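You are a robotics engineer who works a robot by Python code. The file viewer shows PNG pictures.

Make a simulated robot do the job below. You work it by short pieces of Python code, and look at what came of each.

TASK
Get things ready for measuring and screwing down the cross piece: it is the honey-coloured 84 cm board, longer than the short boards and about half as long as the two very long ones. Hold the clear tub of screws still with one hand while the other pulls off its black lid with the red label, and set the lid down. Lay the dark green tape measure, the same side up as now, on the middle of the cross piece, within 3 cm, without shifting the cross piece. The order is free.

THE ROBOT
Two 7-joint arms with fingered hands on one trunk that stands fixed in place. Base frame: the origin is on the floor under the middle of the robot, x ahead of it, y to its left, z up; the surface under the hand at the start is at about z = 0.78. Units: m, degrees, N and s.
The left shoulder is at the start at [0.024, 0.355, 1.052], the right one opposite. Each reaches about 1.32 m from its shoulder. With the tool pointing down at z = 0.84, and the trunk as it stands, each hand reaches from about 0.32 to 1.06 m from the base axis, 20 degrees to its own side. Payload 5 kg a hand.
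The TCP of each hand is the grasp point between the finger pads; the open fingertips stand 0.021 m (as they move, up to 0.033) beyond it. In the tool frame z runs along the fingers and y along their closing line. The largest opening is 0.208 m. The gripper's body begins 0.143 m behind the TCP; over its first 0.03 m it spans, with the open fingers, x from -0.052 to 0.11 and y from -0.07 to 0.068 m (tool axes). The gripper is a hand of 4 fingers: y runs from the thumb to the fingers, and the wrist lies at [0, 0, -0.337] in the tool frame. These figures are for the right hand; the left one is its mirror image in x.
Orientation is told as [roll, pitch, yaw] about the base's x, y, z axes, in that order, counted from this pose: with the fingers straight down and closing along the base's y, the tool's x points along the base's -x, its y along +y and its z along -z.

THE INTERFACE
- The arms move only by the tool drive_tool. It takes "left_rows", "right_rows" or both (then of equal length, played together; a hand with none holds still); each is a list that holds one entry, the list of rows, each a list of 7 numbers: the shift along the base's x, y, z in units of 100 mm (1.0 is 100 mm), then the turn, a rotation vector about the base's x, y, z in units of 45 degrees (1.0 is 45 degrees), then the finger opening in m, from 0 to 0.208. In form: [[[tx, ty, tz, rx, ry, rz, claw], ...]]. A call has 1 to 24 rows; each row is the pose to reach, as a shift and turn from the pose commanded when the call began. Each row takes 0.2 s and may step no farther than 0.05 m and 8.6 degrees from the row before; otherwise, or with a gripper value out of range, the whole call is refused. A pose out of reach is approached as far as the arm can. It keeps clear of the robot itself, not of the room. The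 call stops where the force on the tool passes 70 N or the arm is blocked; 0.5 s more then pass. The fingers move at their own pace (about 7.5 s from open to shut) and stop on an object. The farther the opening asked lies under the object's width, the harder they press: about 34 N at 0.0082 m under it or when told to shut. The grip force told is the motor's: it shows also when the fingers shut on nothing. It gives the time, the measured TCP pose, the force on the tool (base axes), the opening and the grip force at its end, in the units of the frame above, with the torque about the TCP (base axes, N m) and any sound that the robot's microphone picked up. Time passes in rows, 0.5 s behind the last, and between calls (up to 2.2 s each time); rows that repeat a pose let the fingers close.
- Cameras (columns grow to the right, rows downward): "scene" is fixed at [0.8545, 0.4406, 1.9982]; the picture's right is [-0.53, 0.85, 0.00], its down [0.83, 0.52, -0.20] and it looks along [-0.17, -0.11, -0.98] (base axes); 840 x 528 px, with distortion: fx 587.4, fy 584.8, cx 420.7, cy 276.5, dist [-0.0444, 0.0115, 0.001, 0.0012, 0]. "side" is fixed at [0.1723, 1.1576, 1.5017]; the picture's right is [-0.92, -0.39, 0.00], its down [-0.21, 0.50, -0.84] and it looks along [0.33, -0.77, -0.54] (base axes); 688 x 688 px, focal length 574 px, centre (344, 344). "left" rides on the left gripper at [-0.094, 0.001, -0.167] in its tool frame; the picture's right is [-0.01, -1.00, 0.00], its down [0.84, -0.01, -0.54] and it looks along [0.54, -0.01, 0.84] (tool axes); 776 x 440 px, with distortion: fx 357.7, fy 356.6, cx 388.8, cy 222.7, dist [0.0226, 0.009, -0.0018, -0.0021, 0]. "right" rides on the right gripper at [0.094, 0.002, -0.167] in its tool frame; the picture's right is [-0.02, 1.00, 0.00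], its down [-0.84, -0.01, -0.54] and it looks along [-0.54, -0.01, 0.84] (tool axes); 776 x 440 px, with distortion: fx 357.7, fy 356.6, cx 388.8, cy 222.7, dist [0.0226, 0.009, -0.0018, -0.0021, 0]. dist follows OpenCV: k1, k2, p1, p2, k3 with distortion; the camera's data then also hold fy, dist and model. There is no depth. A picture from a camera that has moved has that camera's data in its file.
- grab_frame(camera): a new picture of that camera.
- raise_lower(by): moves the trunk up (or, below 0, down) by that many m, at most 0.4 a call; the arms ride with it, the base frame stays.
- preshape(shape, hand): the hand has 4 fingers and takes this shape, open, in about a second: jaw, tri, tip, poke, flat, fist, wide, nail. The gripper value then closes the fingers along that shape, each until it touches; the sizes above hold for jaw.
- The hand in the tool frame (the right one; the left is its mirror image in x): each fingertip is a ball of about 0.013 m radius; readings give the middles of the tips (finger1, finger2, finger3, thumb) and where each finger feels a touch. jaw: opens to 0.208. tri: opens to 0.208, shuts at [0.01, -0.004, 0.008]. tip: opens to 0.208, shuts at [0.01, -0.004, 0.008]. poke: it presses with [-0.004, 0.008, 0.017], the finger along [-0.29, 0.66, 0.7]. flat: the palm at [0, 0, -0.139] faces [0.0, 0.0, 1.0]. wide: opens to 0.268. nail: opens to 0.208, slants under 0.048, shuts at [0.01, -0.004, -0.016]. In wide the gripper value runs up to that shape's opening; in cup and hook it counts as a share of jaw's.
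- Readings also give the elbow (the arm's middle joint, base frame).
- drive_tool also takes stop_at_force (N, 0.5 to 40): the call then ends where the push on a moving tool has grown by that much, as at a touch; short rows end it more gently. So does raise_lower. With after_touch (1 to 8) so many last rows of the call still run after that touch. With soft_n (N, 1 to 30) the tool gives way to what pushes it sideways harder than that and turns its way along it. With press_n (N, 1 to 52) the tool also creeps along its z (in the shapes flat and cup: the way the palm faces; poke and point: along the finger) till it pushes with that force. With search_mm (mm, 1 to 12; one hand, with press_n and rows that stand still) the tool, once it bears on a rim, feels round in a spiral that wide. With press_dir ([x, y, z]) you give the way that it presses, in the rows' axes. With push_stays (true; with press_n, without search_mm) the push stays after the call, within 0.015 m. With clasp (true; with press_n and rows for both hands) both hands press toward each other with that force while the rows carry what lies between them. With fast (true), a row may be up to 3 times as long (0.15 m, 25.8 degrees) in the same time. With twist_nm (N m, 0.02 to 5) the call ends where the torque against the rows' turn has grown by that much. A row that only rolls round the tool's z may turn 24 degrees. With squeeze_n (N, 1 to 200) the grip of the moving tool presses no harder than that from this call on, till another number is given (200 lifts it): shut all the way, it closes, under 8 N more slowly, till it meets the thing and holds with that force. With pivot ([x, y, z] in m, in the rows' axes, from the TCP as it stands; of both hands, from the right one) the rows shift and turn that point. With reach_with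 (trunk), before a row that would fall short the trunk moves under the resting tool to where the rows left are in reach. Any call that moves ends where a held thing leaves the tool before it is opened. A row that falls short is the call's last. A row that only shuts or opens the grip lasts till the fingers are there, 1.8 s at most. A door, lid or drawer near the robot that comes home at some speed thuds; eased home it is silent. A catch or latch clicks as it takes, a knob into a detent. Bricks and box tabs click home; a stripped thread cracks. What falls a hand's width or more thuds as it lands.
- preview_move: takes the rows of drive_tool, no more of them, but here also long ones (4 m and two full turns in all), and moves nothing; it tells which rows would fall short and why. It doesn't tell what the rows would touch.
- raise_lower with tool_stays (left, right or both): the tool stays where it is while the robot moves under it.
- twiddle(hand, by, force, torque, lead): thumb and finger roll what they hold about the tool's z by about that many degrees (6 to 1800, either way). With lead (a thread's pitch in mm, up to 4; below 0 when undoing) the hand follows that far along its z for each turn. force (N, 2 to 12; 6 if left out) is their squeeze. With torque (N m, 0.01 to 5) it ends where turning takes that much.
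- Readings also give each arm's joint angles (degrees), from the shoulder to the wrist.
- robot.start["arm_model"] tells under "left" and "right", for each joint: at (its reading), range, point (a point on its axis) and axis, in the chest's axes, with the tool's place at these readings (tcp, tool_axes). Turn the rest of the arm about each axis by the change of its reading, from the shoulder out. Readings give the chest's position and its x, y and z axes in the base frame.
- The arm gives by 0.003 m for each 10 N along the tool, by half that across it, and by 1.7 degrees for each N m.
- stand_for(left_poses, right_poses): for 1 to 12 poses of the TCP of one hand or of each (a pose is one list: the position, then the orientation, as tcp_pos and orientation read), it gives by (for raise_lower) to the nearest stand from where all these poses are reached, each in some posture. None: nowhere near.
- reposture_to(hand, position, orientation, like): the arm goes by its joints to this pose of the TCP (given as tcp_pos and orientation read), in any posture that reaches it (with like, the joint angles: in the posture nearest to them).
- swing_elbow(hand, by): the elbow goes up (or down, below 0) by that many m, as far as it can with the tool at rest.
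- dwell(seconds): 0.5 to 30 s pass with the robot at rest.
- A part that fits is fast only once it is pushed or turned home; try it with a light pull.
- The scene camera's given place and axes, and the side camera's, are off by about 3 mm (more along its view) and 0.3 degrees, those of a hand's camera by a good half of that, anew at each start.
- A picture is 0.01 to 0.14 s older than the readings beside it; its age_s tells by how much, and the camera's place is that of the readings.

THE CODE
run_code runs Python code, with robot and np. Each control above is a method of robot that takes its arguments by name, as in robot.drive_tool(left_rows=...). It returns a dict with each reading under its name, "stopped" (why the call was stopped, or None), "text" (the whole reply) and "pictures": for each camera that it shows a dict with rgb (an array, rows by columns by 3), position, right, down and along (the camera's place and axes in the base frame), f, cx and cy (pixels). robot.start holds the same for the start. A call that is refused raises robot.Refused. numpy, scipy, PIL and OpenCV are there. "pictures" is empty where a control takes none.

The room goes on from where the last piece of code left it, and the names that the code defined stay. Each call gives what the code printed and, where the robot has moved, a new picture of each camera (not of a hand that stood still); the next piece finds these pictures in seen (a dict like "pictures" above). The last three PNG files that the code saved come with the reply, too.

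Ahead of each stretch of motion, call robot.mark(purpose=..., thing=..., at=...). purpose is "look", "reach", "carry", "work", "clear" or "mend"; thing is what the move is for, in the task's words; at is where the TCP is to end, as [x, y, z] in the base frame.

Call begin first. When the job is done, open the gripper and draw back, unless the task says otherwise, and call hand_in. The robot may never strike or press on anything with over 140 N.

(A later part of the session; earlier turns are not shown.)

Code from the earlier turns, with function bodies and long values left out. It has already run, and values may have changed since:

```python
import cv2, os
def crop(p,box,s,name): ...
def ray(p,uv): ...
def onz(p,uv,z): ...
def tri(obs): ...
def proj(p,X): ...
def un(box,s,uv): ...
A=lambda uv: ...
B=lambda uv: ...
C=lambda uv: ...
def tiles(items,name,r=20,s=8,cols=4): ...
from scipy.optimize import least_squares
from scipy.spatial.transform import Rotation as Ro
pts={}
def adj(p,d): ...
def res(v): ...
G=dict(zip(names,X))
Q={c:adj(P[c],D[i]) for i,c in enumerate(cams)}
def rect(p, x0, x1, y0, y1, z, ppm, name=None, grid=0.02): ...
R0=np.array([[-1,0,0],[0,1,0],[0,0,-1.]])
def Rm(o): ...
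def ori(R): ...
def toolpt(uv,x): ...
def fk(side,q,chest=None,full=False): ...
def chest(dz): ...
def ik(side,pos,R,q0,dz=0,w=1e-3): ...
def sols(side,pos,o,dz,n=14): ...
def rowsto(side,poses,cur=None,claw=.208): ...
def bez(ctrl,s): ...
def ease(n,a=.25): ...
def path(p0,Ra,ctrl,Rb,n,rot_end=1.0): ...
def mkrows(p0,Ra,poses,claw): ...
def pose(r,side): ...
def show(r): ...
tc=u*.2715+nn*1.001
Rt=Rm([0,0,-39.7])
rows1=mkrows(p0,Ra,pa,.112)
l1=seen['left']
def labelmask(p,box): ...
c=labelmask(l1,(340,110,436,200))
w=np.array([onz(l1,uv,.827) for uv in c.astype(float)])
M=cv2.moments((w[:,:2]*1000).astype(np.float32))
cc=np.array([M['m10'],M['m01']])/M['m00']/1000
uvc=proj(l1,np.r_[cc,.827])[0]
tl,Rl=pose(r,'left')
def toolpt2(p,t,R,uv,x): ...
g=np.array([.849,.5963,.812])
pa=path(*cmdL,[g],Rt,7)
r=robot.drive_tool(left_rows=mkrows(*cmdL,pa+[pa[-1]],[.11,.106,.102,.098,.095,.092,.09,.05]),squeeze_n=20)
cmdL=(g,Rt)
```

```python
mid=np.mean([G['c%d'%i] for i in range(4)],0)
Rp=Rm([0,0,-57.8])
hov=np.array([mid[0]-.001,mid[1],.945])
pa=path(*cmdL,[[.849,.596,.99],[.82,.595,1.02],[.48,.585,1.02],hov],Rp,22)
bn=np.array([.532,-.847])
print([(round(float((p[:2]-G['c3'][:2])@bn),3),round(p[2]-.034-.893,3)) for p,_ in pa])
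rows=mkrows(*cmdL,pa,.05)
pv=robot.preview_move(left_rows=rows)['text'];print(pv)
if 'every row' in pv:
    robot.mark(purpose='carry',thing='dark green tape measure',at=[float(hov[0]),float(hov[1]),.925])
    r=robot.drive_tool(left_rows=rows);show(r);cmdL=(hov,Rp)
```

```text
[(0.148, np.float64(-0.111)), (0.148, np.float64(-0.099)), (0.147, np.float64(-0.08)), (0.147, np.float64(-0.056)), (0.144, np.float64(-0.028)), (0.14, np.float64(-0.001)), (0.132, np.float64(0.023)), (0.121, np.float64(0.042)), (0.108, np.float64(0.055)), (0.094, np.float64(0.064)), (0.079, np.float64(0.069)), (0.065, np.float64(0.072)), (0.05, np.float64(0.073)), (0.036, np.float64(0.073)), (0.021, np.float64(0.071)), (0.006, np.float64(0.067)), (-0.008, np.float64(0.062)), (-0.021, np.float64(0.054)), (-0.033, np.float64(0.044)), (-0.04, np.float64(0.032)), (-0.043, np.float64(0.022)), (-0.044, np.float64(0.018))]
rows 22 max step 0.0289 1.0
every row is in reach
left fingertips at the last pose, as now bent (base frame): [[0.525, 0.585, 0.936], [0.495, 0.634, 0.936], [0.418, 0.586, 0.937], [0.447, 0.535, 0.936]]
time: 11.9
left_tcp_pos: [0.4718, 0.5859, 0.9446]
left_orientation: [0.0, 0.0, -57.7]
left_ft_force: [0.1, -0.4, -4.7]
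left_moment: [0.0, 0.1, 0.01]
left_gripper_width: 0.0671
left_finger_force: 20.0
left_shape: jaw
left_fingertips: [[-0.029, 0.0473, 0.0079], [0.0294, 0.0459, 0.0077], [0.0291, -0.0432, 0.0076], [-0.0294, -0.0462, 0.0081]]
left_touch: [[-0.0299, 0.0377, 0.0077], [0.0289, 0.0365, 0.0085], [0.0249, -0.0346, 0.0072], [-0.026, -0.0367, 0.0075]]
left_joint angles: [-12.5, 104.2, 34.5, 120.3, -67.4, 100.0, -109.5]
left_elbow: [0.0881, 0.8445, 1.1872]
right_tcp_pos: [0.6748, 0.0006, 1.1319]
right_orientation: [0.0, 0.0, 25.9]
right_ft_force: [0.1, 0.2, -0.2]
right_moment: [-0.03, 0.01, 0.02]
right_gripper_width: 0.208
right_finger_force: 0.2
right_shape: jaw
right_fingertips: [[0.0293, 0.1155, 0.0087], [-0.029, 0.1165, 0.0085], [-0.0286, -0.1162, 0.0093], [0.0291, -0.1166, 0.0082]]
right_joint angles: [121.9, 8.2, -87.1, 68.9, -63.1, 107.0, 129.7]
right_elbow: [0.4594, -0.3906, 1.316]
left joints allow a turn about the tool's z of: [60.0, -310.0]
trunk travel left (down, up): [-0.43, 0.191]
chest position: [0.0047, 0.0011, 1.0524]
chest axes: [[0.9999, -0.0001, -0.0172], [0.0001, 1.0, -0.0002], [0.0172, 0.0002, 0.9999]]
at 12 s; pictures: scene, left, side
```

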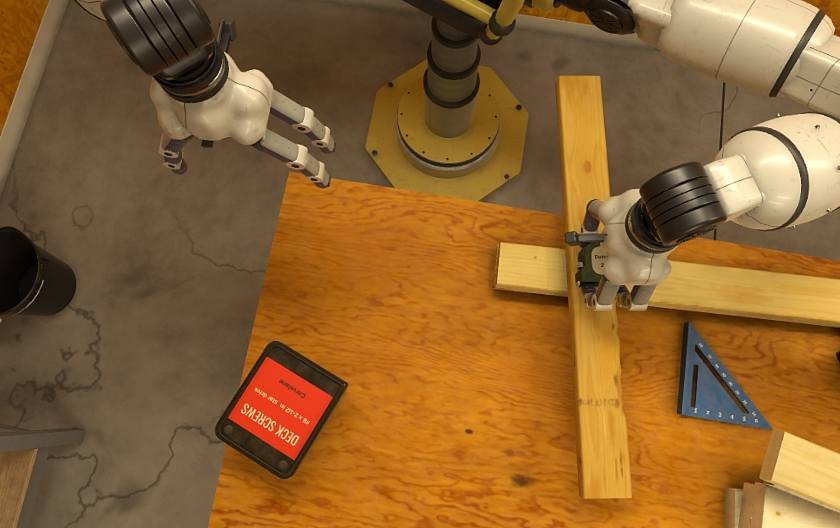

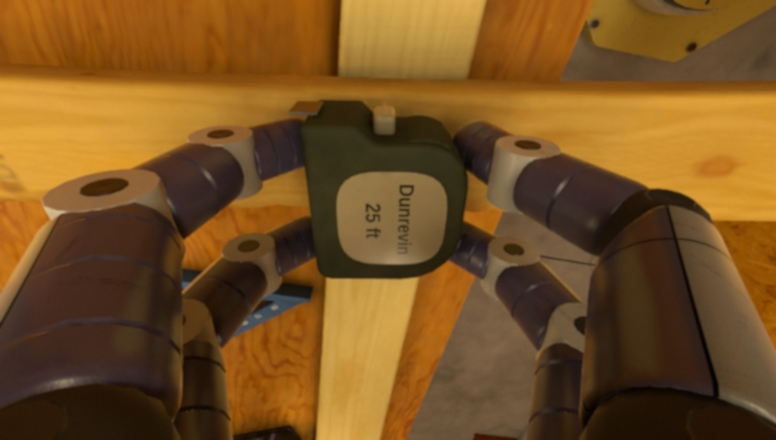

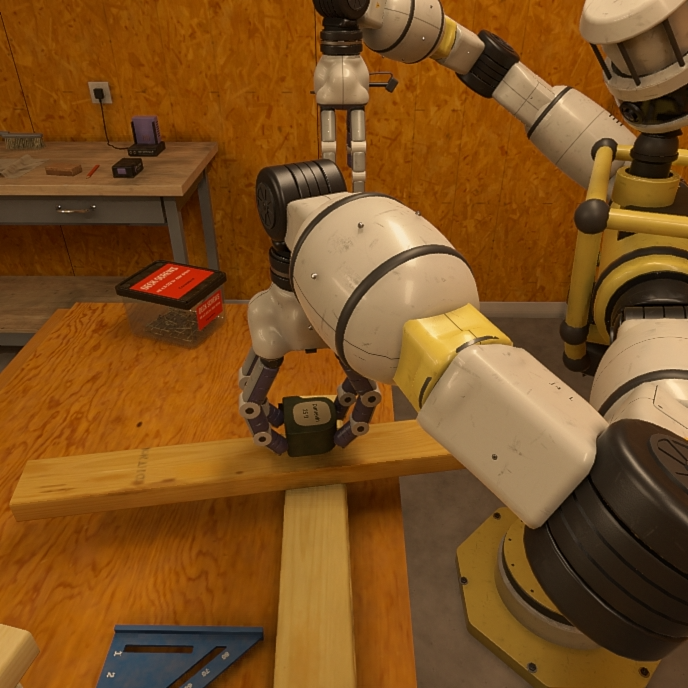

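```python
l2=seen['left'];bd=np.array([.847,.532])
print('support edges along board',[round(float((onz(l2,uv,.855)[:2]-mid[:2])@bd),3) for uv in [(339,70),(473,70),(326,285),(413,285)]])
print('board edges across',[round(float((onz(l2,uv,.892)[:2]-mid[:2])@bn),3) for uv in [(100,88),(700,97),(20,200),(750,220)]])
zs=[.940,.935,.931,.929,.927,.9255,.924,.9225,.921,.9195]
pa=[(np.array([hov[0],hov[1],z]),Rp) for z in zs]
r=robot.drive_tool(left_rows=mkrows(*cmdL,pa,.05),stop_at_force=3.5);show(r)
```

```text
support edges along board [0.035, -0.054, 0.059, -0.024]
board edges across [0.04, 0.042, -0.035, -0.042]
rows 10 max step 0.005 0.0
time: 14.0
left_tcp_pos: [0.4703, 0.5839, 0.9243]
left_orientation: [-0.1, -0.1, -58.0]
left_ft_force: [0.0, 0.6, -2.2]
left_moment: [-0.01, -0.01, 0.0]
left_gripper_width: 0.0672
left_finger_force: 20.2
left_shape: jaw
left_fingertips: [[-0.029, 0.0473, 0.0079], [0.0294, 0.0459, 0.0077], [0.0307, -0.0438, 0.0083], [-0.0294, -0.0462, 0.0081]]
left_touch: [[-0.0301, 0.0367, 0.0076], [0.0292, 0.037, 0.0078], [0.0246, -0.0341, 0.0078], [-0.025, -0.0381, 0.0081]]
left_joint angles: [-13.1, 103.2, 33.4, 121.6, -68.8, 98.9, -109.4]
left_elbow: [0.0871, 0.8481, 1.1766]
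right_tcp_pos: [0.6747, 0.0005, 1.1318]
right_orientation: [0.0, 0.0, 25.9]
right_ft_force: [-0.4, -1.1, -0.4]
right_moment: [0.0, 0.0, -0.02]
right_gripper_width: 0.208
right_finger_force: 0.0
right_shape: jaw
right_fingertips: [[0.0293, 0.1155, 0.0087], [-0.029, 0.1165, 0.0085], [-0.0286, -0.1162, 0.0093], [0.0291, -0.1166, 0.0082]]
right_joint angles: [121.9, 8.2, -87.1, 68.9, -63.1, 107.0, 129.7]
right_elbow: [0.4594, -0.3906, 1.316]
left joints allow a turn about the tool's z of: [60.0, -310.0]
trunk travel left (down, up): [-0.43, 0.191]
chest position: [0.0046, 0.001, 1.0524]
chest axes: [[0.9999, 0.0, -0.0171], [0.0, 1.0, -0.0001], [0.0171, 0.0001, 0.9999]]
stopped in row 8 (left hand): the force on the tool changed by as much as was asked; the commanded pose now lies on the row's line, as far along as the tool got
at 14 s; pictures: scene, left, side
```

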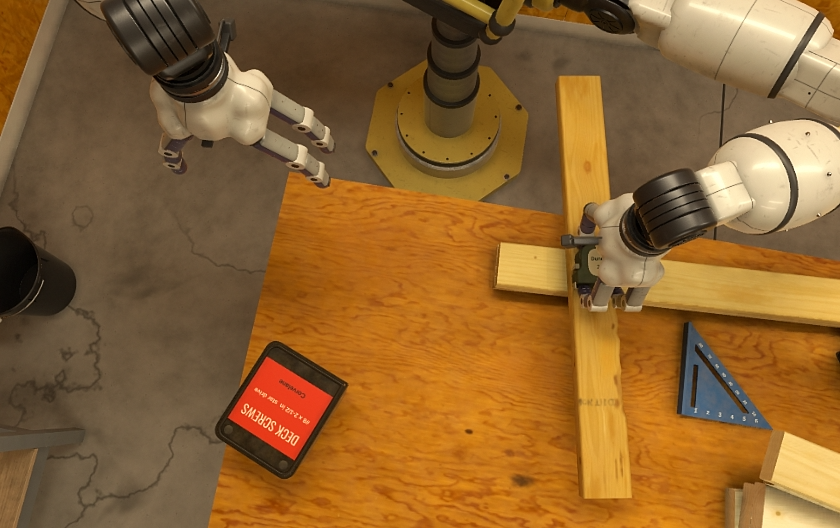

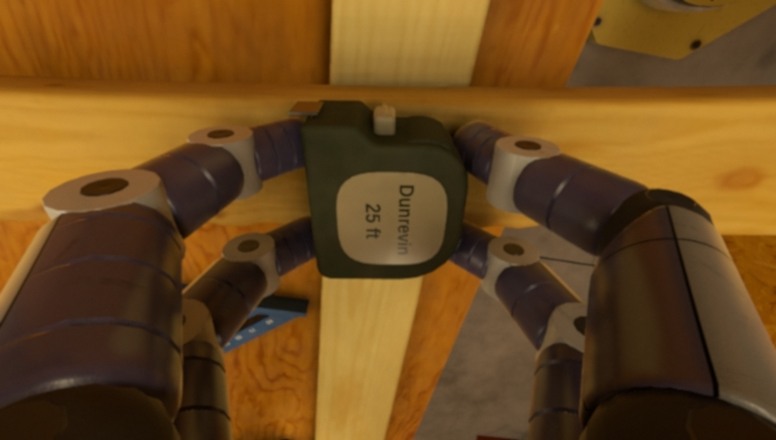

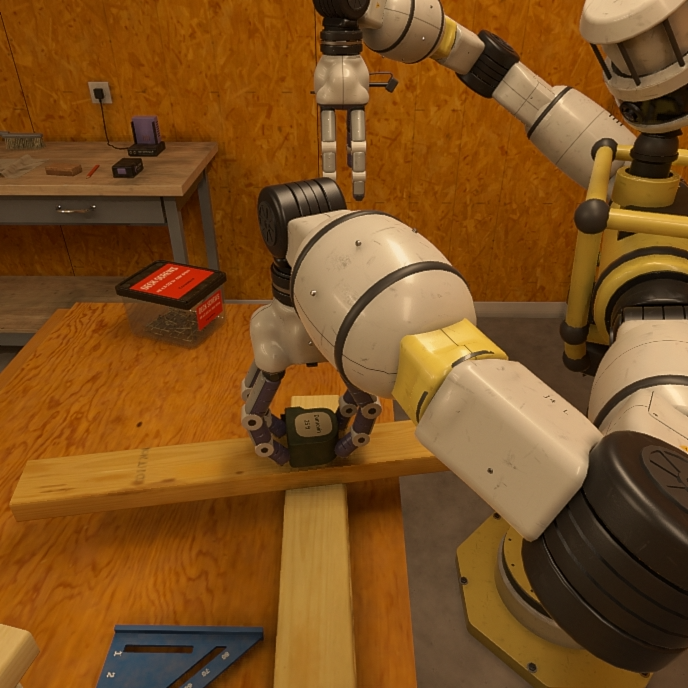

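```python
robot.mark(purpose='clear',thing='dark green tape measure',at=[.470,.584,1.024])
r=robot.drive_tool(left_rows=[[[0,0,0,0,0,0,.105]]])
print(r['left_gripper_width'],r['left_ft_force'],r.get('left_touch'),r['stopped'])
if r['left_gripper_width']>.095 and not r.get('left_touch'):
    r=robot.raise_lower(by=.10,tool_stays='right');show(r)
```

```text
0.1052 [0.2, 1.3, 0.1] None None
time: 17.3
left_tcp_pos: [0.4697, 0.5848, 1.0228]
left_orientation: [-0.1, -0.1, -58.0]
left_ft_force: [-0.1, 0.1, -0.1]
left_moment: [-0.02, 0.0, 0.01]
left_gripper_width: 0.105
left_finger_force: 0.1
left_shape: jaw
left_fingertips: [[-0.0287, 0.0653, 0.0087], [0.0292, 0.0649, 0.0077], [0.0293, -0.065, 0.0079], [-0.0307, -0.0659, 0.0079]]
left_joint angles: [-3.6, 110.1, 18.4, 121.1, -65.3, 91.3, -112.8]
left_elbow: [0.0693, 0.8329, 1.3343]
right_tcp_pos: [0.6746, -0.0004, 1.1316]
right_orientation: [0.0, 0.0, 25.9]
right_ft_force: [0.0, -0.5, -0.9]
right_moment: [0.0, 0.08, 0.01]
right_gripper_width: 0.208
right_finger_force: 0.0
right_shape: jaw
right_fingertips: [[0.0293, 0.1155, 0.0087], [-0.029, 0.1165, 0.0085], [-0.0286, -0.1162, 0.0093], [0.0291, -0.1166, 0.0082]]
right_joint angles: [115.9, 11.2, -89.8, 78.0, -66.1, 100.1, 133.1]
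right_elbow: [0.4758, -0.4184, 1.3728]
trunk travel left (down, up): [-0.53, 0.091]
chest position: [-0.0004, 0.0001, 1.1527]
chest axes: [[1.0, 0.0, -0.0027], [0.0, 1.0, 0.0], [0.0027, 0.0, 1.0]]
at 17 s; pictures: scene, left, side
```

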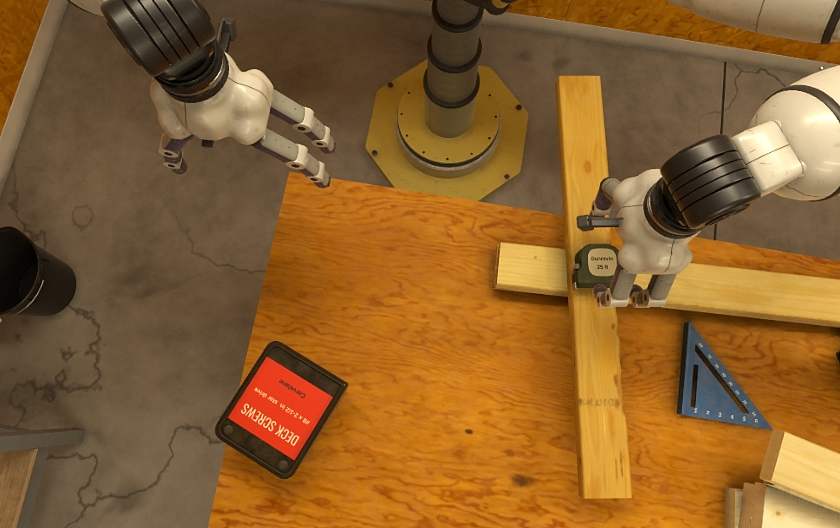

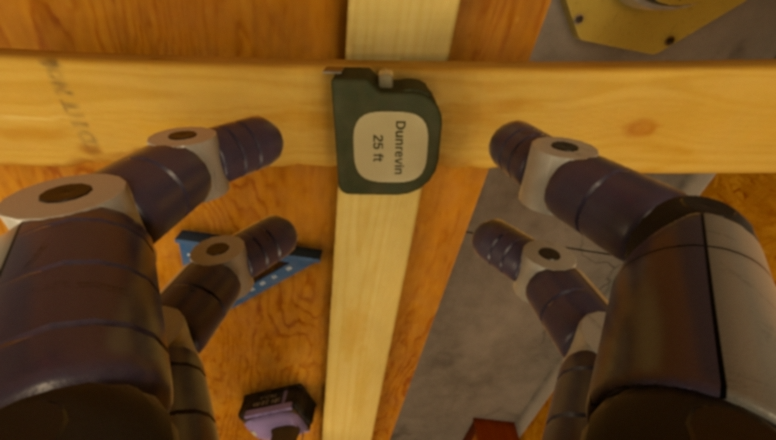

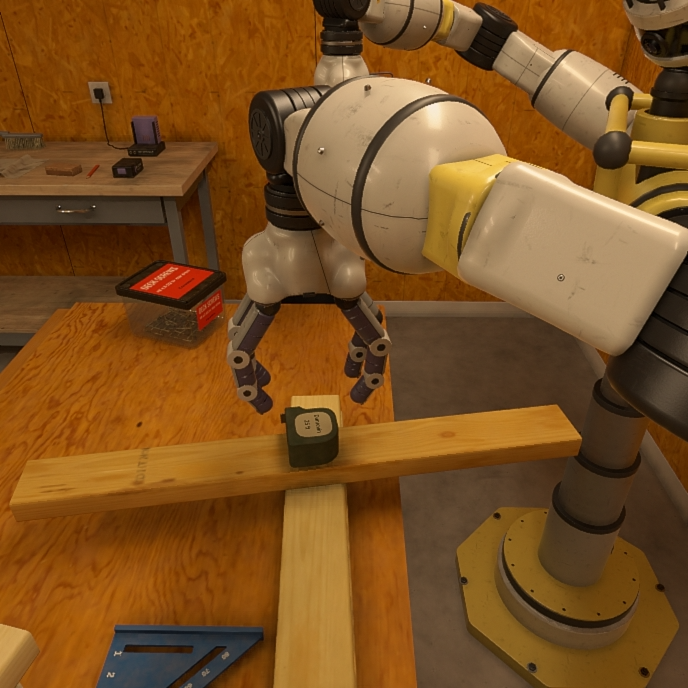

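```python
CH=(np.array(r['chest position']),np.array(r['chest axes']).T)
cur=r
qL=np.array(r['left_joint angles']);qR=np.array(r['right_joint angles'])
print(fk('left',qL)[0],fk('right',qR)[0])
l3=seen['left'];print('tape label',onz(l3,(390,147),.939),mid)
def sim(side,q0,q1,n=11,pr=True):
    out=[]
    for s in np.linspace(0,1,n):
        q=q0+(q1-q0)*s;p,R,J=fk(side,q,None,True)
        tips=np.array([p+R@np.array([a,b,.02]) for a in(-.04,.04) for b in(-.08,.08)])
        out.append((p,J[3],J[5],tips[:,2].min(),np.degrees(np.arccos(np.clip(-R[2,2],-1,1)))))
        if pr:print(round(s,1),p.round(3),'el',J[3].round(2),'wr',J[5].round(2),'tip',tips[:,2].min().round(3),'tilt',out[-1][4].round())
    return out
for pos,o,q0 in [([.97,.24,1.0],[0,-10,1.3],[120,20,-130,40,-50,95,-60]),([.80,.42,1.06],[0,-5,-20],[125,35,-120,65,-60,95,-70]),([.65,.50,1.08],[0,-5,-35],[130,55,-115,90,-60,95,-80]),([.56,.55,1.07],[0,0,-45],[130,70,-110,105,-65,95,-95])]:
    q,e=ik('left',np.array(pos),Rm(o),np.array(q0,float));print(pos,q.round(),e);sim('left',qL,q)
```

```text
[0.4694 0.5848 1.0251] [ 0.6732 -0.0003  1.1327]
tape label [0.4698 0.5857 0.939 ] [0.4719 0.5848 0.8909]
[0.97, 0.24, 1.0] [ 115.   13. -125.   51.  -58.   77.  -59.] 1.012967992621684e-05
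0.0 [0.469 0.585 1.025] el [0.07 0.83 1.34] wr [0.47 0.59 1.36] tip 1.005 tilt 1.0
0.1 [0.492 0.62  0.988] el [0.04 0.86 1.25] wr [0.48 0.7  1.32] tip 0.95 tilt 13.0
0.2 [0.526 0.622 0.936] el [0.05 0.87 1.16] wr [0.51 0.76 1.24] tip 0.88 tilt 25.0
0.3 [0.575 0.586 0.881] el [0.1  0.86 1.09] wr [0.56 0.78 1.16] tip 0.813 tilt 35.0
0.4 [0.631 0.519 0.837] el [0.17 0.83 1.04] wr [0.63 0.75 1.09] tip 0.763 tilt 42.0
0.5 [0.687 0.432 0.809] el [0.26 0.79 1.02] wr [0.71 0.67 1.04] tip 0.734 tilt 46.0
0.6 [0.737 0.343 0.797] el [0.34 0.73 1.04] wr [0.79 0.57 1.04] tip 0.727 tilt 44.0
0.7 [0.784 0.271 0.801] el [0.42 0.67 1.08] wr [0.84 0.47 1.07] tip 0.734 tilt 38.0
0.8 [0.836 0.229 0.825] el [0.47 0.6  1.16] wr [0.89 0.38 1.12] tip 0.768 tilt 27.0
0.9 [0.9   0.221 0.884] el [0.49 0.52 1.25] wr [0.91 0.3  1.21] tip 0.846 tilt 14.0
1.0 [0.97 0.24 1.  ] el [0.48 0.44 1.35] wr [0.91 0.24 1.33] tip 0.973 tilt 10.0
[0.8, 0.42, 1.06] [ 125.   41. -118.   81.  -65.   86.  -76.] 2.0564321909845338e-07
0.0 [0.469 0.585 1.025] el [0.07 0.83 1.34] wr [0.47 0.59 1.36] tip 1.005 tilt 1.0
0.1 [0.478 0.617 1.006] el [0.04 0.85 1.28] wr [0.47 0.67 1.34] tip 0.974 tilt 9.0
0.2 [0.496 0.624 0.977] el [0.04 0.86 1.21] wr [0.48 0.72 1.3 ] tip 0.933 tilt 17.0
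0.3 [0.526 0.607 0.947] el [0.06 0.86 1.16] wr [0.51 0.74 1.25] tip 0.893 tilt 24.0
0.4 [0.566 0.569 0.924] el [0.11 0.86 1.11] wr [0.55 0.74 1.22] tip 0.863 tilt 30.0
0.5 [0.609 0.518 0.913] el [0.17 0.84 1.1 ] wr [0.61 0.7  1.2 ] tip 0.848 tilt 33.0
0.6 [0.651 0.464 0.914] el [0.23 0.82 1.11] wr [0.66 0.64 1.2 ] tip 0.849 tilt 32.0
0.7 [0.69  0.418 0.927] el [0.29 0.79 1.14] wr [0.71 0.58 1.22] tip 0.866 tilt 29.0
0.8 [0.728 0.391 0.951] el [0.34 0.75 1.21] wr [0.75 0.51 1.26] tip 0.9 tilt 22.0
0.9 [0.765 0.39  0.993] el [0.37 0.71 1.28] wr [0.77 0.46 1.32] tip 0.954 tilt 12.0
1.0 [0.8  0.42 1.06] el [0.36 0.66 1.37] wr [0.77 0.43 1.4 ] tip 1.037 tilt 5.0
[0.65, 0.5, 1.08] [ 132.   60. -115.  101.  -68.   93.  -87.] 1.2298313225802062e-07
0.0 [0.469 0.585 1.025] el [0.07 0.83 1.34] wr [0.47 0.59 1.36] tip 1.005 tilt 1.0
0.1 [0.466 0.615 1.016] el [0.03 0.85 1.29] wr [0.46 0.65 1.35] tip 0.989 tilt 6.0
0.2 [0.471 0.625 1.   ] el [0.02 0.86 1.24] wr [0.45 0.69 1.33] tip 0.965 tilt 12.0
0.3 [0.485 0.618 0.982] el [0.03 0.86 1.2 ] wr [0.46 0.71 1.3 ] tip 0.94 tilt 17.0
0.4 [0.508 0.595 0.969] el [0.06 0.87 1.16] wr [0.49 0.71 1.28] tip 0.921 tilt 21.0
0.5 [0.535 0.563 0.964] el [0.1  0.86 1.14] wr [0.52 0.7  1.27] tip 0.913 tilt 23.0
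0.6 [0.564 0.529 0.969] el [0.14 0.85 1.14] wr [0.55 0.66 1.28] tip 0.917 tilt 24.0
0.7 [0.591 0.499 0.983] el [0.19 0.84 1.17] wr [0.59 0.62 1.3 ] tip 0.933 tilt 21.0
0.8 [0.615 0.481 1.005] el [0.22 0.82 1.21] wr [0.61 0.58 1.33] tip 0.961 tilt 17.0
0.9 [0.635 0.48  1.037] el [0.24 0.8  1.27] wr [0.62 0.54 1.37] tip 1.002 tilt 11.0
1.0 [0.65 0.5  1.08] el [0.24 0.78 1.33] wr [0.63 0.52 1.42] tip 1.057 tilt 5.0
[0.56, 0.55, 1.07] [ 134.   69. -112.  109.  -69.  102.  -95.] 1.0477482196404179e-05
0.0 [0.469 0.585 1.025] el [0.07 0.83 1.34] wr [0.47 0.59 1.36] tip 1.005 tilt 1.0
0.1 [0.458 0.616 1.02 ] el [0.03 0.84 1.3 ] wr [0.45 0.64 1.36] tip 0.995 tilt 4.0
0.2 [0.453 0.63  1.008] el [0.01 0.86 1.26] wr [0.44 0.68 1.34] tip 0.977 tilt 8.0
0.3 [0.457 0.629 0.993] el [0.01 0.86 1.22] wr [0.44 0.7  1.32] tip 0.957 tilt 12.0
0.4 [0.469 0.615 0.982] el [0.03 0.87 1.18] wr [0.46 0.7  1.31] tip 0.941 tilt 16.0
0.5 [0.486 0.593 0.977] el [0.06 0.86 1.16] wr [0.48 0.69 1.3 ] tip 0.932 tilt 17.0
0.6 [0.505 0.569 0.979] el [0.1  0.86 1.16] wr [0.5  0.67 1.3 ] tip 0.935 tilt 18.0
0.7 [0.524 0.548 0.99 ] el [0.13 0.85 1.17] wr [0.53 0.64 1.31] tip 0.948 tilt 16.0
0.8 [0.54  0.535 1.009] el [0.17 0.84 1.2 ] wr [0.55 0.61 1.34] tip 0.971 tilt 12.0
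0.9 [0.553 0.535 1.035] el [0.18 0.83 1.24] wr [0.56 0.57 1.37] tip 1.005 tilt 7.0
1.0 [0.56 0.55 1.07] el [0.19 0.82 1.29] wr [0.56 0.55 1.41] tip 1.05 tilt 1.0
at 17 s; pictures: none, as the robot has not moved
```

```python
from scipy.optimize import minimize
goal=np.array([.97,.24,1.0]);Rg=Rm([0,-6,1.3])
def resid(q1):
    o=sim('left',qL,q1,9,False);ps=np.array([a[0] for a in o])
    L=np.linalg.norm(np.diff(ps,axis=0),axis=1).sum()+np.linalg.norm(ps[-1]-goal)
    return np.r_[(L-.58)*3,[max(0,.992-a[3])*30 for a in o],[a[4]/400 for a in o],max(0,1.17-o[-1][1][2])*10,Ro.from_matrix(fk('left',q1)[1]@Rm([0,-5,-38]).T).as_rotvec()*.5]
lo=np.array([85,20,-135,30,-150,0,-160.]);hi=np.array([160,72,135,135,150,106,160.])
s=least_squares(resid,np.array([100,68,-75,105,-80,100,-90.]),bounds=(lo,hi),x_scale=20.,max_nfev=80)
q1=s.x;print(q1.round(1),s.cost);sim('left',qL,q1);p1,R1=fk('left',q1);print(p1,ori(R1))
```

```text
[ 86.9  72.  -51.9 119.4 -77.3 101.7 -79.6] 0.08022887912313227
0.0 [0.469 0.585 1.025] el [0.07 0.83 1.34] wr [0.47 0.59 1.36] tip 1.005 tilt 1.0
0.1 [0.465 0.603 1.028] el [0.04 0.84 1.31] wr [0.45 0.62 1.36] tip 1.005 tilt 3.0
0.2 [0.465 0.613 1.027] el [0.03 0.85 1.27] wr [0.44 0.64 1.36] tip 1.003 tilt 7.0
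0.3 [0.469 0.614 1.025] el [0.02 0.86 1.24] wr [0.43 0.66 1.36] tip 0.998 tilt 10.0
0.4 [0.478 0.607 1.024] el [0.03 0.86 1.2 ] wr [0.43 0.66 1.35] tip 0.993 tilt 13.0
0.5 [0.49  0.594 1.025] el [0.05 0.87 1.18] wr [0.44 0.66 1.35] tip 0.991 tilt 15.0
0.6 [0.506 0.575 1.03 ] el [0.07 0.86 1.15] wr [0.44 0.65 1.35] tip 0.994 tilt 17.0
0.7 [0.523 0.552 1.039] el [0.1  0.86 1.14] wr [0.45 0.63 1.36] tip 1.003 tilt 18.0
0.8 [0.54  0.525 1.053] el [0.14 0.85 1.14] wr [0.47 0.61 1.37] tip 1.017 tilt 19.0
0.9 [0.556 0.498 1.073] el [0.17 0.84 1.15] wr [0.47 0.58 1.39] tip 1.039 tilt 19.0
1.0 [0.57  0.471 1.096] el [0.21 0.83 1.17] wr [0.48 0.54 1.41] tip 1.063 tilt 19.0
[0.5698 0.4715 1.0963] [  1.2132 -19.4168 -39.9029]
at 17 s; pictures: none, as the robot has not moved
```

```python
robot.mark(purpose='reach',thing='black lid with the red label',at=[.995,.2215,.906])
r=robot.reposture_to(hand='left',position=[float(v) for v in p1],orientation=[float(v) for v in ori(R1)],like=[float(v) for v in q1]);show(r)
```

```text
time: 24.3
left_tcp_pos: [0.5707, 0.4723, 1.0951]
left_orientation: [1.3, -19.5, -39.7]
left_ft_force: [-0.1, 0.0, -0.2]
left_moment: [-0.03, 0.02, 0.0]
left_gripper_width: 0.105
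left_finger_force: 0.0
left_shape: jaw
left_fingertips: [[-0.0287, 0.0653, 0.0087], [0.0292, 0.0649, 0.0077], [0.0293, -0.065, 0.0079], [-0.0307, -0.0659, 0.0079]]
left_joint angles: [88.6, 72.4, -53.8, 119.5, -76.9, 101.2, -79.5]
left_elbow: [0.2016, 0.8324, 1.1663]
right_tcp_pos: [0.675, 0.0001, 1.1322]
right_orientation: [0.0, 0.0, 25.9]
right_ft_force: [0.0, 0.4, -0.5]
right_moment: [-0.03, 0.01, 0.02]
right_gripper_width: 0.208
right_finger_force: 0.0
right_shape: jaw
right_fingertips: [[0.0293, 0.1155, 0.0087], [-0.029, 0.1165, 0.0085], [-0.0286, -0.1162, 0.0093], [0.0291, -0.1166, 0.0082]]
right_joint angles: [116.1, 11.2, -90.1, 77.9, -65.9, 99.9, 132.9]
right_elbow: [0.4767, -0.4186, 1.3731]
trunk travel left (down, up): [-0.53, 0.091]
chest position: [0.0002, 0.0002, 1.1512]
chest axes: [[1.0, 0.0, -0.0027], [0.0, 1.0, -0.0001], [0.0027, 0.0001, 1.0]]
at 24 s; pictures: scene, left, side
```

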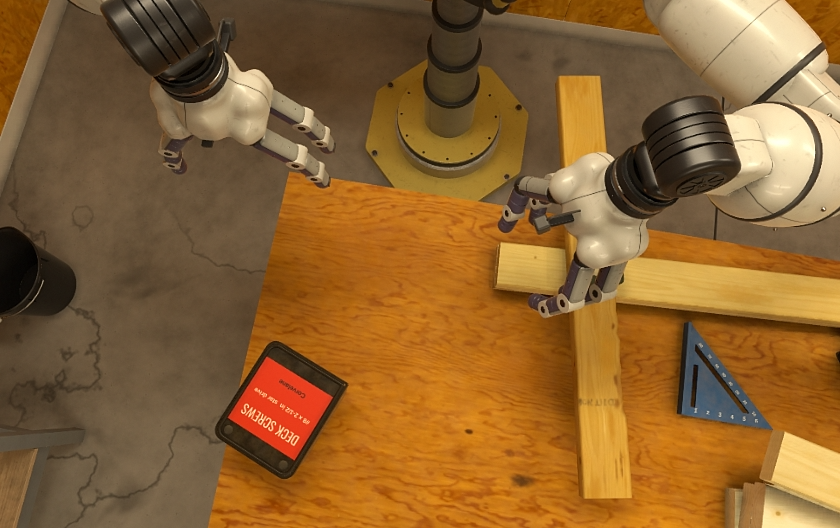

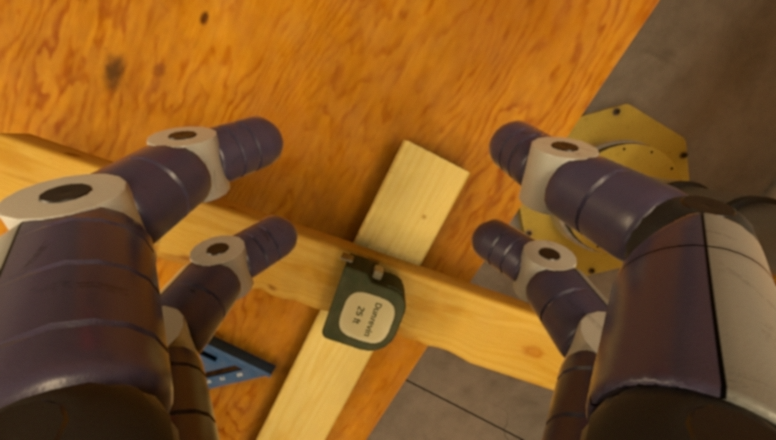

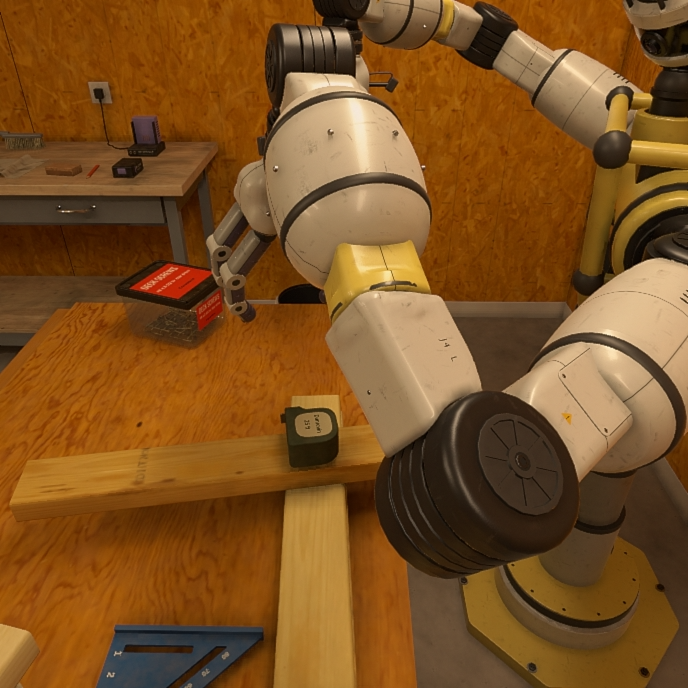

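```python
CH=(np.array(r['chest position']),np.array(r['chest axes']).T)
qL=np.array(r['left_joint angles']);qR=np.array(r['right_joint angles'])
cmdL=(p1,Rm(ori(R1)));cmdR=pose(r,'right')
yaw=1.35;lc=np.array([1.0043,.2217]);ex=np.array([np.cos(np.radians(yaw)),np.sin(np.radians(yaw))])
def online(x,z): return np.r_[lc+ex*(x-lc[0])/ex[0],z]
Rh=Rm([0,79,180+yaw]);Rl=Rm([0,-5,yaw])
preH=online(.865,.836);preL=online(.975,.99)
pr=path(*cmdR,[[.72,.12,1.0],online(.78,.87),preH],Rh,24)
pl=path(*cmdL,[[.80,.47,1.09],[.94,.40,1.06],preL],Rl,24)
def spheres(side,p,R,J):
    sx=1 if side=='right' else -1
    l=[((a,b*y,z),.018) for a in(-.029,.029) for b in(-1,1) for y,z in((.117,.008),(.111,-.023),(.096,-.072))]+[((0,0,-.18),.08),((0,0,-.26),.06),((0,0,-.337),.075),((sx*.094,0,-.167),.025)]
    o=[np.r_[p+R@np.array(c),rad] for c,rad in l]
    o+=[np.r_[J[5]+(J[3]-J[5])*t,rad] for t,rad in((.2,.09),(.4,.11),(.7,.08),(1,.1))]
    return np.array(o)
a,b=qL.copy(),qR.copy()
for i,((pL,RL),(pR,RR)) in enumerate(zip(pl+[(online(.99,.906),Rl)],pr+[(online(.954,.827),Rh)])):
    a,ea=ik('left',pL,RL,a);b,eb=ik('right',pR,RR,b)
    JL=fk('left',a,None,True)[2];JR=fk('right',b,None,True)[2]
    sl=spheres('left',pL,RL,JL);sr=spheres('right',pR,RR,JR)
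    d=(np.linalg.norm(sl[:,None,:3]-sr[None,:,:3],axis=2)-sl[:,None,3]-sr[None,:,3]).min()
    if i%2==0 or i>21:print(i,a.round(),b.round(),round(ea+eb,3),'gap',d.round(3),'low',(sr[:,2]-sr[:,3]).min().round(3),JL[3].round(2),JR[3].round(2))
rl=mkrows(*cmdL,pl,.2);rr=mkrows(*cmdR,pr,.195)
print(robot.preview_move(left_rows=rl,right_rows=rr)['text'])
print(robot.preview_move(left_rows=mkrows(*cmdL,pl[1::2]+[(online(.99,.906),Rl),(online(.99,.97),Rl)],.2),right_rows=mkrows(*cmdR,pr[1::2]+[(online(.954,.827),Rh)]*2,.2))['text'])
```

```text
0 [ 89.  72. -54. 119. -77. 101. -80.] [116.  11. -90.  77. -66. 100. 132.] 0.0 gap 0.239 low 1.103 [0.21 0.83 1.17] [ 0.48 -0.41  1.37]
2 [ 89.  69. -55. 116. -79. 102. -78.] [116.   6. -92.  75. -69. 102. 126.] 0.0 gap 0.211 low 1.076 [0.23 0.82 1.17] [ 0.48 -0.38  1.37]
4 [ 90.  64. -57. 110. -83. 104. -77.] [116.  -0. -95.  72. -74. 104. 117.] 0.0 gap 0.178 low 1.031 [0.27 0.8  1.17] [ 0.48 -0.32  1.37]
6 [ 91.  58. -59. 102. -87. 105. -75.] [ 116.   -8. -100.   69.  -80.  105.  105.] 0.0 gap 0.144 low 0.981 [0.31 0.77 1.17] [ 0.47 -0.25  1.36]
8 [ 92.  53. -62.  95. -91. 105. -74.] [ 115.  -14. -104.   68.  -86.  105.   95.] 0.0 gap 0.089 low 0.935 [0.35 0.74 1.18] [ 0.46 -0.2   1.35]
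10 [ 93.  47. -64.  86. -94. 105. -72.] [ 114.  -19. -109.   68.  -93.  103.   86.] 0.0 gap 0.062 low 0.893 [0.39 0.7  1.18] [ 0.45 -0.15  1.33]
12 [ 94.  40. -66.  77. -97. 105. -71.] [ 111.  -23. -112.   69. -103.  102.   77.] 0.0 gap 0.036 low 0.858 [0.43 0.66 1.19] [ 0.45 -0.13  1.3 ]
14 [ 94.  33. -68.  69. -99. 104. -69.] [ 103.  -23. -111.   71. -121.  104.   66.] 0.0 gap 0.019 low 0.83 [0.46 0.61 1.2 ] [ 0.47 -0.12  1.24]
16 [  95.   27.  -70.   60. -100.  103.  -67.] [  99.  -23. -115.   74. -133.  101.   56.] 0.0 gap 0.041 low 0.808 [0.49 0.55 1.2 ] [ 0.47 -0.13  1.21]
18 [  96.   20.  -74.   51. -100.  101.  -64.] [  99.  -23. -122.   76. -140.   94.   49.] 0.0 gap 0.117 low 0.794 [0.51 0.5  1.21] [ 0.48 -0.13  1.2 ]
20 [  97.   14.  -76.   43. -100.  100.  -62.] [  99.  -22. -129.   78. -146.   85.   44.] 0.0 gap 0.098 low 0.787 [0.52 0.44 1.22] [ 0.48 -0.14  1.2 ]
22 [  97.   10.  -76.   38. -100.  100.  -61.] [ 100.  -21. -133.   79. -150.   80.   42.] 0.0 gap 0.099 low 0.788 [0.52 0.41 1.22] [ 0.48 -0.14  1.21]
23 [  97.    9.  -76.   38. -100.  100.  -61.] [ 100.  -21. -133.   79. -151.   80.   42.] 0.0 gap 0.099 low 0.788 [0.52 0.4  1.22] [ 0.48 -0.14  1.21]
24 [  92.    9.  -77.   36. -102.   95.  -62.] [  94.  -20. -132.   65. -155.   70.   35.] 0.0 gap 0.006 low 0.779 [0.53 0.4  1.17] [ 0.49 -0.15  1.16]
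rows 24 max step 0.0274 2.21
rows 24 max step 0.0217 8.19
right hand would fall short: row 11, 12, 13, 14, 15, 16, 17, 18, 19, 20, 21, 22, 23, 24 (row 11: the arm would meet the robot's body; short by 0.022 m and 8.0 degrees; another posture of the arm reaches the last pose; with reach_with the robot looks for a place from which the rows are in reach)
left fingertips at the last pose, as now bent (base frame): [[1.003, 0.287, 0.985], [0.945, 0.285, 0.979], [0.948, 0.155, 0.979], [1.007, 0.156, 0.985]]
right fingertips at the last pose, as now bent (base frame): [[0.882, 0.102, 0.863], [0.871, 0.102, 0.806], [0.865, 0.334, 0.806], [0.875, 0.335, 0.863]]
rows 14 max step 0.0853 4.41
rows 14 max step 0.0895 16.39
right hand would fall short: row 6, 7, 8, 9, 10, 11, 12, 13, 14 (row 6: the arm would meet the robot's body; short by 0.042 m and 16.0 degrees; another posture of the arm reaches the last pose; with reach_with the robot looks for a place from which the rows are in reach)
left fingertips at the last pose, as now bent (base frame): [[1.018, 0.287, 0.965], [0.96, 0.286, 0.959], [0.963, 0.156, 0.959], [1.022, 0.156, 0.965]]
right fingertips at the last pose, as now bent (base frame): [[0.971, 0.104, 0.854], [0.96, 0.104, 0.797], [0.954, 0.336, 0.797], [0.964, 0.337, 0.854]]
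at 24 s; pictures: scene, side
```

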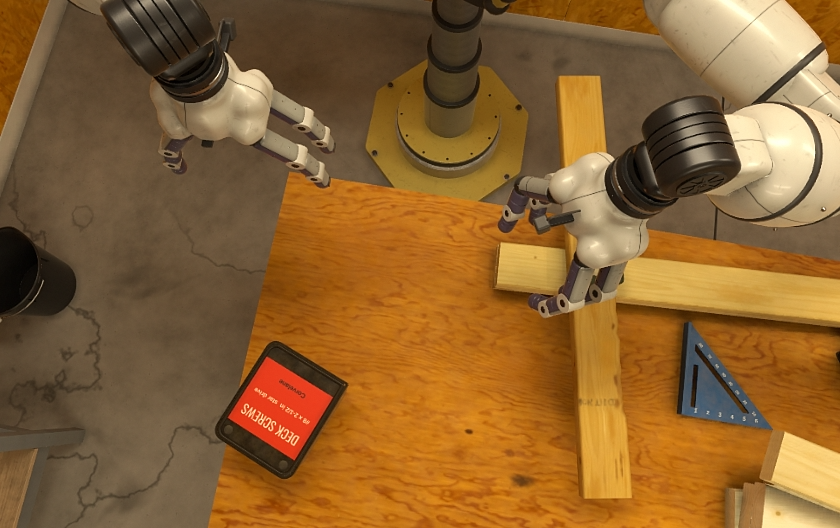

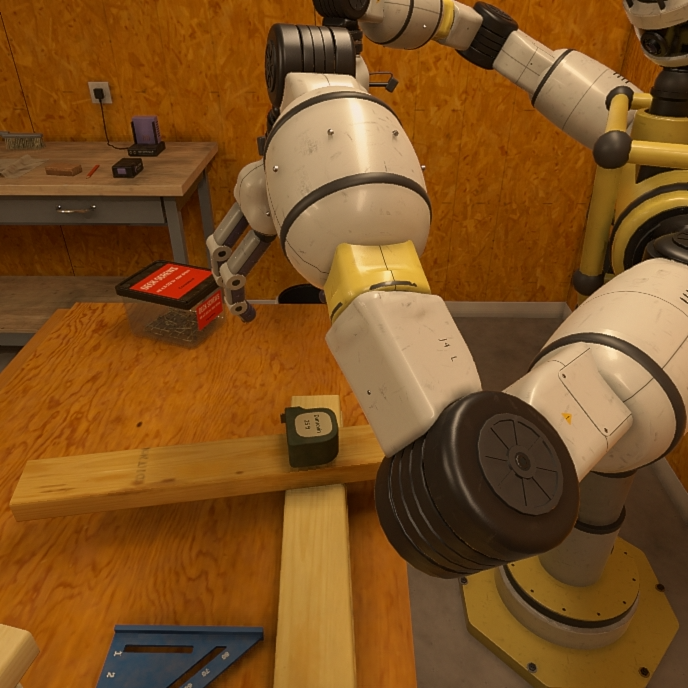

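```python
def rpath(preH,pitch,n=24,ctrl=None):
    out=[]
    base=path(*cmdR,ctrl or [[.74,.09,1.02],online(.79,.88),preH],cmdR[1],n)
    for (p,_),e in zip(base,ease(n,.15)):
        Rz=Ro.from_euler('z',25.9+(180-25.9)*e,degrees=True).as_matrix()
        Ry=Ro.from_euler('y',-pitch*e,degrees=True).as_matrix()
        out.append((p,Ro.from_euler('z',yaw*e,degrees=True).as_matrix()@Ry@Rz@R0))
    return out
pr=rpath(preH,79)
def check(pl,pr):
    a,b=qL.copy(),qR.copy()
    for i,((pL,RL),(pR,RR)) in enumerate(zip(pl,pr)):
        a,ea=ik('left',pL,RL,a);b,eb=ik('right',pR,RR,b)
        JL=fk('left',a,None,True)[2];JR=fk('right',b,None,True)[2]
        sl=spheres('left',pL,RL,JL);sr=spheres('right',pR,RR,JR)
        d=(np.linalg.norm(sl[:,None,:3]-sr[None,:,:3],axis=2)-sl[:,None,3]-sr[None,:,3]).min()
        if i%2==0 or i>21:print(i,a.round(),b.round(),round(ea+eb,3),'gap',d.round(3),'low',(sr[:,2]-sr[:,3]).min().round(3),JL[3].round(2),JR[3].round(2))
check(pl,pr)
rr=mkrows(*cmdR,pr,.195)
print(robot.preview_move(left_rows=rl,right_rows=rr)['text'])
print(robot.preview_move(right_rows=rr)['text'])
print(robot.preview_move(left_rows=mkrows(*cmdL,pl[1::2]+[(online(.99,.906),Rl),(online(.99,.97),Rl)],.2),right_rows=mkrows(*cmdR,pr[1::2]+[(online(.954,.827),Rh)]*2,.2))['text'])
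```

```text
0 [ 89.  72. -54. 119. -77. 101. -80.] [116.  11. -90.  78. -67.  99. 132.] 0.0 gap 0.239 low 1.103 [0.21 0.83 1.17] [ 0.48 -0.42  1.37]
2 [ 89.  69. -55. 116. -79. 102. -78.] [116.  11. -90.  82. -72.  96. 124.] 0.0 gap 0.214 low 1.079 [0.23 0.82 1.17] [ 0.48 -0.42  1.37]
4 [ 90.  64. -57. 110. -83. 104. -77.] [115.  11. -91.  87. -79.  91. 114.] 0.0 gap 0.192 low 1.037 [0.27 0.8  1.17] [ 0.48 -0.41  1.36]
6 [ 91.  58. -59. 102. -87. 105. -75.] [114.   9. -93.  91. -87.  87. 104.] 0.0 gap 0.188 low 0.99 [0.31 0.77 1.17] [ 0.49 -0.4   1.36]
8 [ 92.  53. -62.  95. -91. 105. -74.] [114.   7. -97.  94. -95.  83.  96.] 0.0 gap 0.18 low 0.945 [0.35 0.74 1.18] [ 0.49 -0.38  1.35]
10 [ 93.  47. -64.  86. -94. 105. -72.] [ 113.    4. -101.   96. -104.   79.   88.] 0.0 gap 0.127 low 0.903 [0.39 0.7  1.18] [ 0.49 -0.35  1.35]
12 [ 94.  40. -66.  77. -97. 105. -71.] [ 113.   -0. -107.   96. -112.   76.   81.] 0.0 gap 0.054 low 0.86 [0.43 0.66 1.19] [ 0.49 -0.32  1.34]
14 [ 94.  33. -68.  69. -99. 104. -69.] [ 113.   -5. -113.   95. -121.   74.   75.] 0.0 gap 0.015 low 0.825 [0.46 0.61 1.2 ] [ 0.49 -0.28  1.33]
16 [  95.   27.  -70.   60. -100.  103.  -67.] [ 112.  -11. -119.   93. -128.   74.   69.] 0.0 gap 0.021 low 0.799 [0.49 0.55 1.2 ] [ 0.49 -0.23  1.32]
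18 [  96.   20.  -74.   51. -100.  101.  -64.] [ 110.  -16. -126.   89. -135.   74.   62.] 0.0 gap 0.111 low 0.782 [0.51 0.5  1.21] [ 0.48 -0.18  1.29]
20 [  97.   14.  -76.   43. -100.  100.  -62.] [ 107.  -21. -132.   83. -142.   75.   54.] 0.0 gap 0.09 low 0.779 [0.52 0.44 1.22] [ 0.47 -0.14  1.26]
22 [  97.   10.  -76.   38. -100.  100.  -61.] [ 103.  -23. -135.   79. -147.   78.   45.] 0.0 gap 0.097 low 0.786 [0.52 0.41 1.22] [ 0.47 -0.13  1.23]
23 [  97.    9.  -76.   38. -100.  100.  -61.] [ 102.  -23. -135.   79. -148.   78.   44.] 0.0 gap 0.099 low 0.788 [0.52 0.4  1.22] [ 0.48 -0.13  1.22]
rows 24 max step 0.0214 8.14
every row is in reach
left fingertips at the last pose, as now bent (base frame): [[1.003, 0.287, 0.985], [0.945, 0.285, 0.979], [0.948, 0.155, 0.979], [1.007, 0.156, 0.985]]
right fingertips at the last pose, as now bent (base frame): [[0.882, 0.102, 0.863], [0.871, 0.102, 0.806], [0.865, 0.334, 0.806], [0.875, 0.335, 0.863]]
every row is in reach
right fingertips at the last pose, as now bent (base frame): [[0.882, 0.102, 0.863], [0.871, 0.102, 0.806], [0.865, 0.334, 0.806], [0.875, 0.335, 0.863]]
rows 14 max step 0.0853 4.41
rows 14 max step 0.0895 16.27
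every row is in reach
left fingertips at the last pose, as now bent (base frame): [[1.018, 0.287, 0.965], [0.96, 0.286, 0.959], [0.963, 0.156, 0.959], [1.022, 0.156, 0.965]]
right fingertips at the last pose, as now bent (base frame): [[0.971, 0.104, 0.854], [0.96, 0.104, 0.797], [0.954, 0.336, 0.797], [0.964, 0.337, 0.854]]
at 24 s; pictures: scene, side
```

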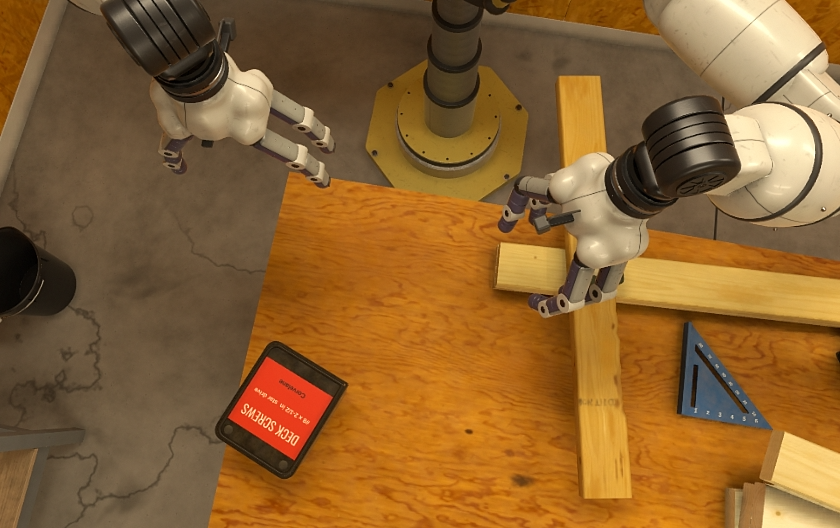

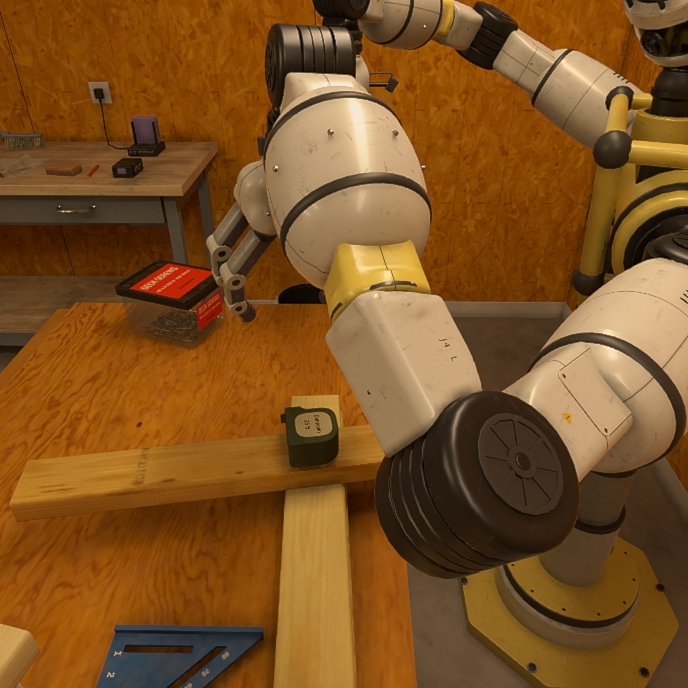

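```python
preH=online(.85,.868);preL=np.array([.955,.33,1.04])
pr=rpath(preH,79,ctrl=[[.73,.08,1.05],[.80,.18,.95],preH])
pl=path(*cmdL,[[.75,.47,1.10],[.90,.44,1.09],preL],Rl,24)
gaps=[];lows=[]
a,b=qL.copy(),qR.copy()
for (pL,RL),(pR,RR) in zip(pl,pr):
    a,ea=ik('left',pL,RL,a);b,eb=ik('right',pR,RR,b)
    sl=spheres('left',pL,RL,fk('left',a,None,True)[2]);sr=spheres('right',pR,RR,fk('right',b,None,True)[2])
    gaps.append((np.linalg.norm(sl[:,None,:3]-sr[None,:,:3],axis=2)-sl[:,None,3]-sr[None,:,3]).min());lows.append((sr[:,2]-sr[:,3]).min())
print(np.round(gaps,3),np.round(lows,3),(sr[:,0]+sr[:,3]).max())
rl=mkrows(*cmdL,pl,.2);rr=mkrows(*cmdR,pr,.2)
pv=robot.preview_move(left_rows=rl,right_rows=rr)['text'];print(pv)
if 'every row' in pv and min(gaps)>.04 and min(lows)>.81:
    robot.mark(purpose='reach',thing='clear tub of screws',at=[.954,.2205,.827])
    r=robot.drive_tool(left_rows=rl,right_rows=rr);show(r);cmdL=pl[-1];cmdR=pr[-1]
```

```text
[0.239 0.229 0.216 0.204 0.195 0.19  0.189 0.192 0.185 0.172 0.158 0.125
 0.09  0.063 0.049 0.032 0.027 0.022 0.043 0.076 0.109 0.136 0.149 0.15 ] [1.103 1.095 1.082 1.064 1.044 1.023 1.003 0.982 0.963 0.945 0.925 0.906
 0.887 0.871 0.856 0.844 0.833 0.824 0.818 0.814 0.814 0.816 0.819 0.82 ] 0.8841392551371607
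rows 24 max step 0.0223 2.21
rows 24 max step 0.0196 8.14
every row is in reach
left fingertips at the last pose, as now bent (base frame): [[0.983, 0.396, 1.035], [0.925, 0.394, 1.029], [0.928, 0.264, 1.029], [0.987, 0.265, 1.035]]
right fingertips at the last pose, as now bent (base frame): [[0.867, 0.102, 0.895], [0.856, 0.102, 0.838], [0.85, 0.334, 0.838], [0.86, 0.335, 0.895]]
at 24 s; pictures: scene, side
```

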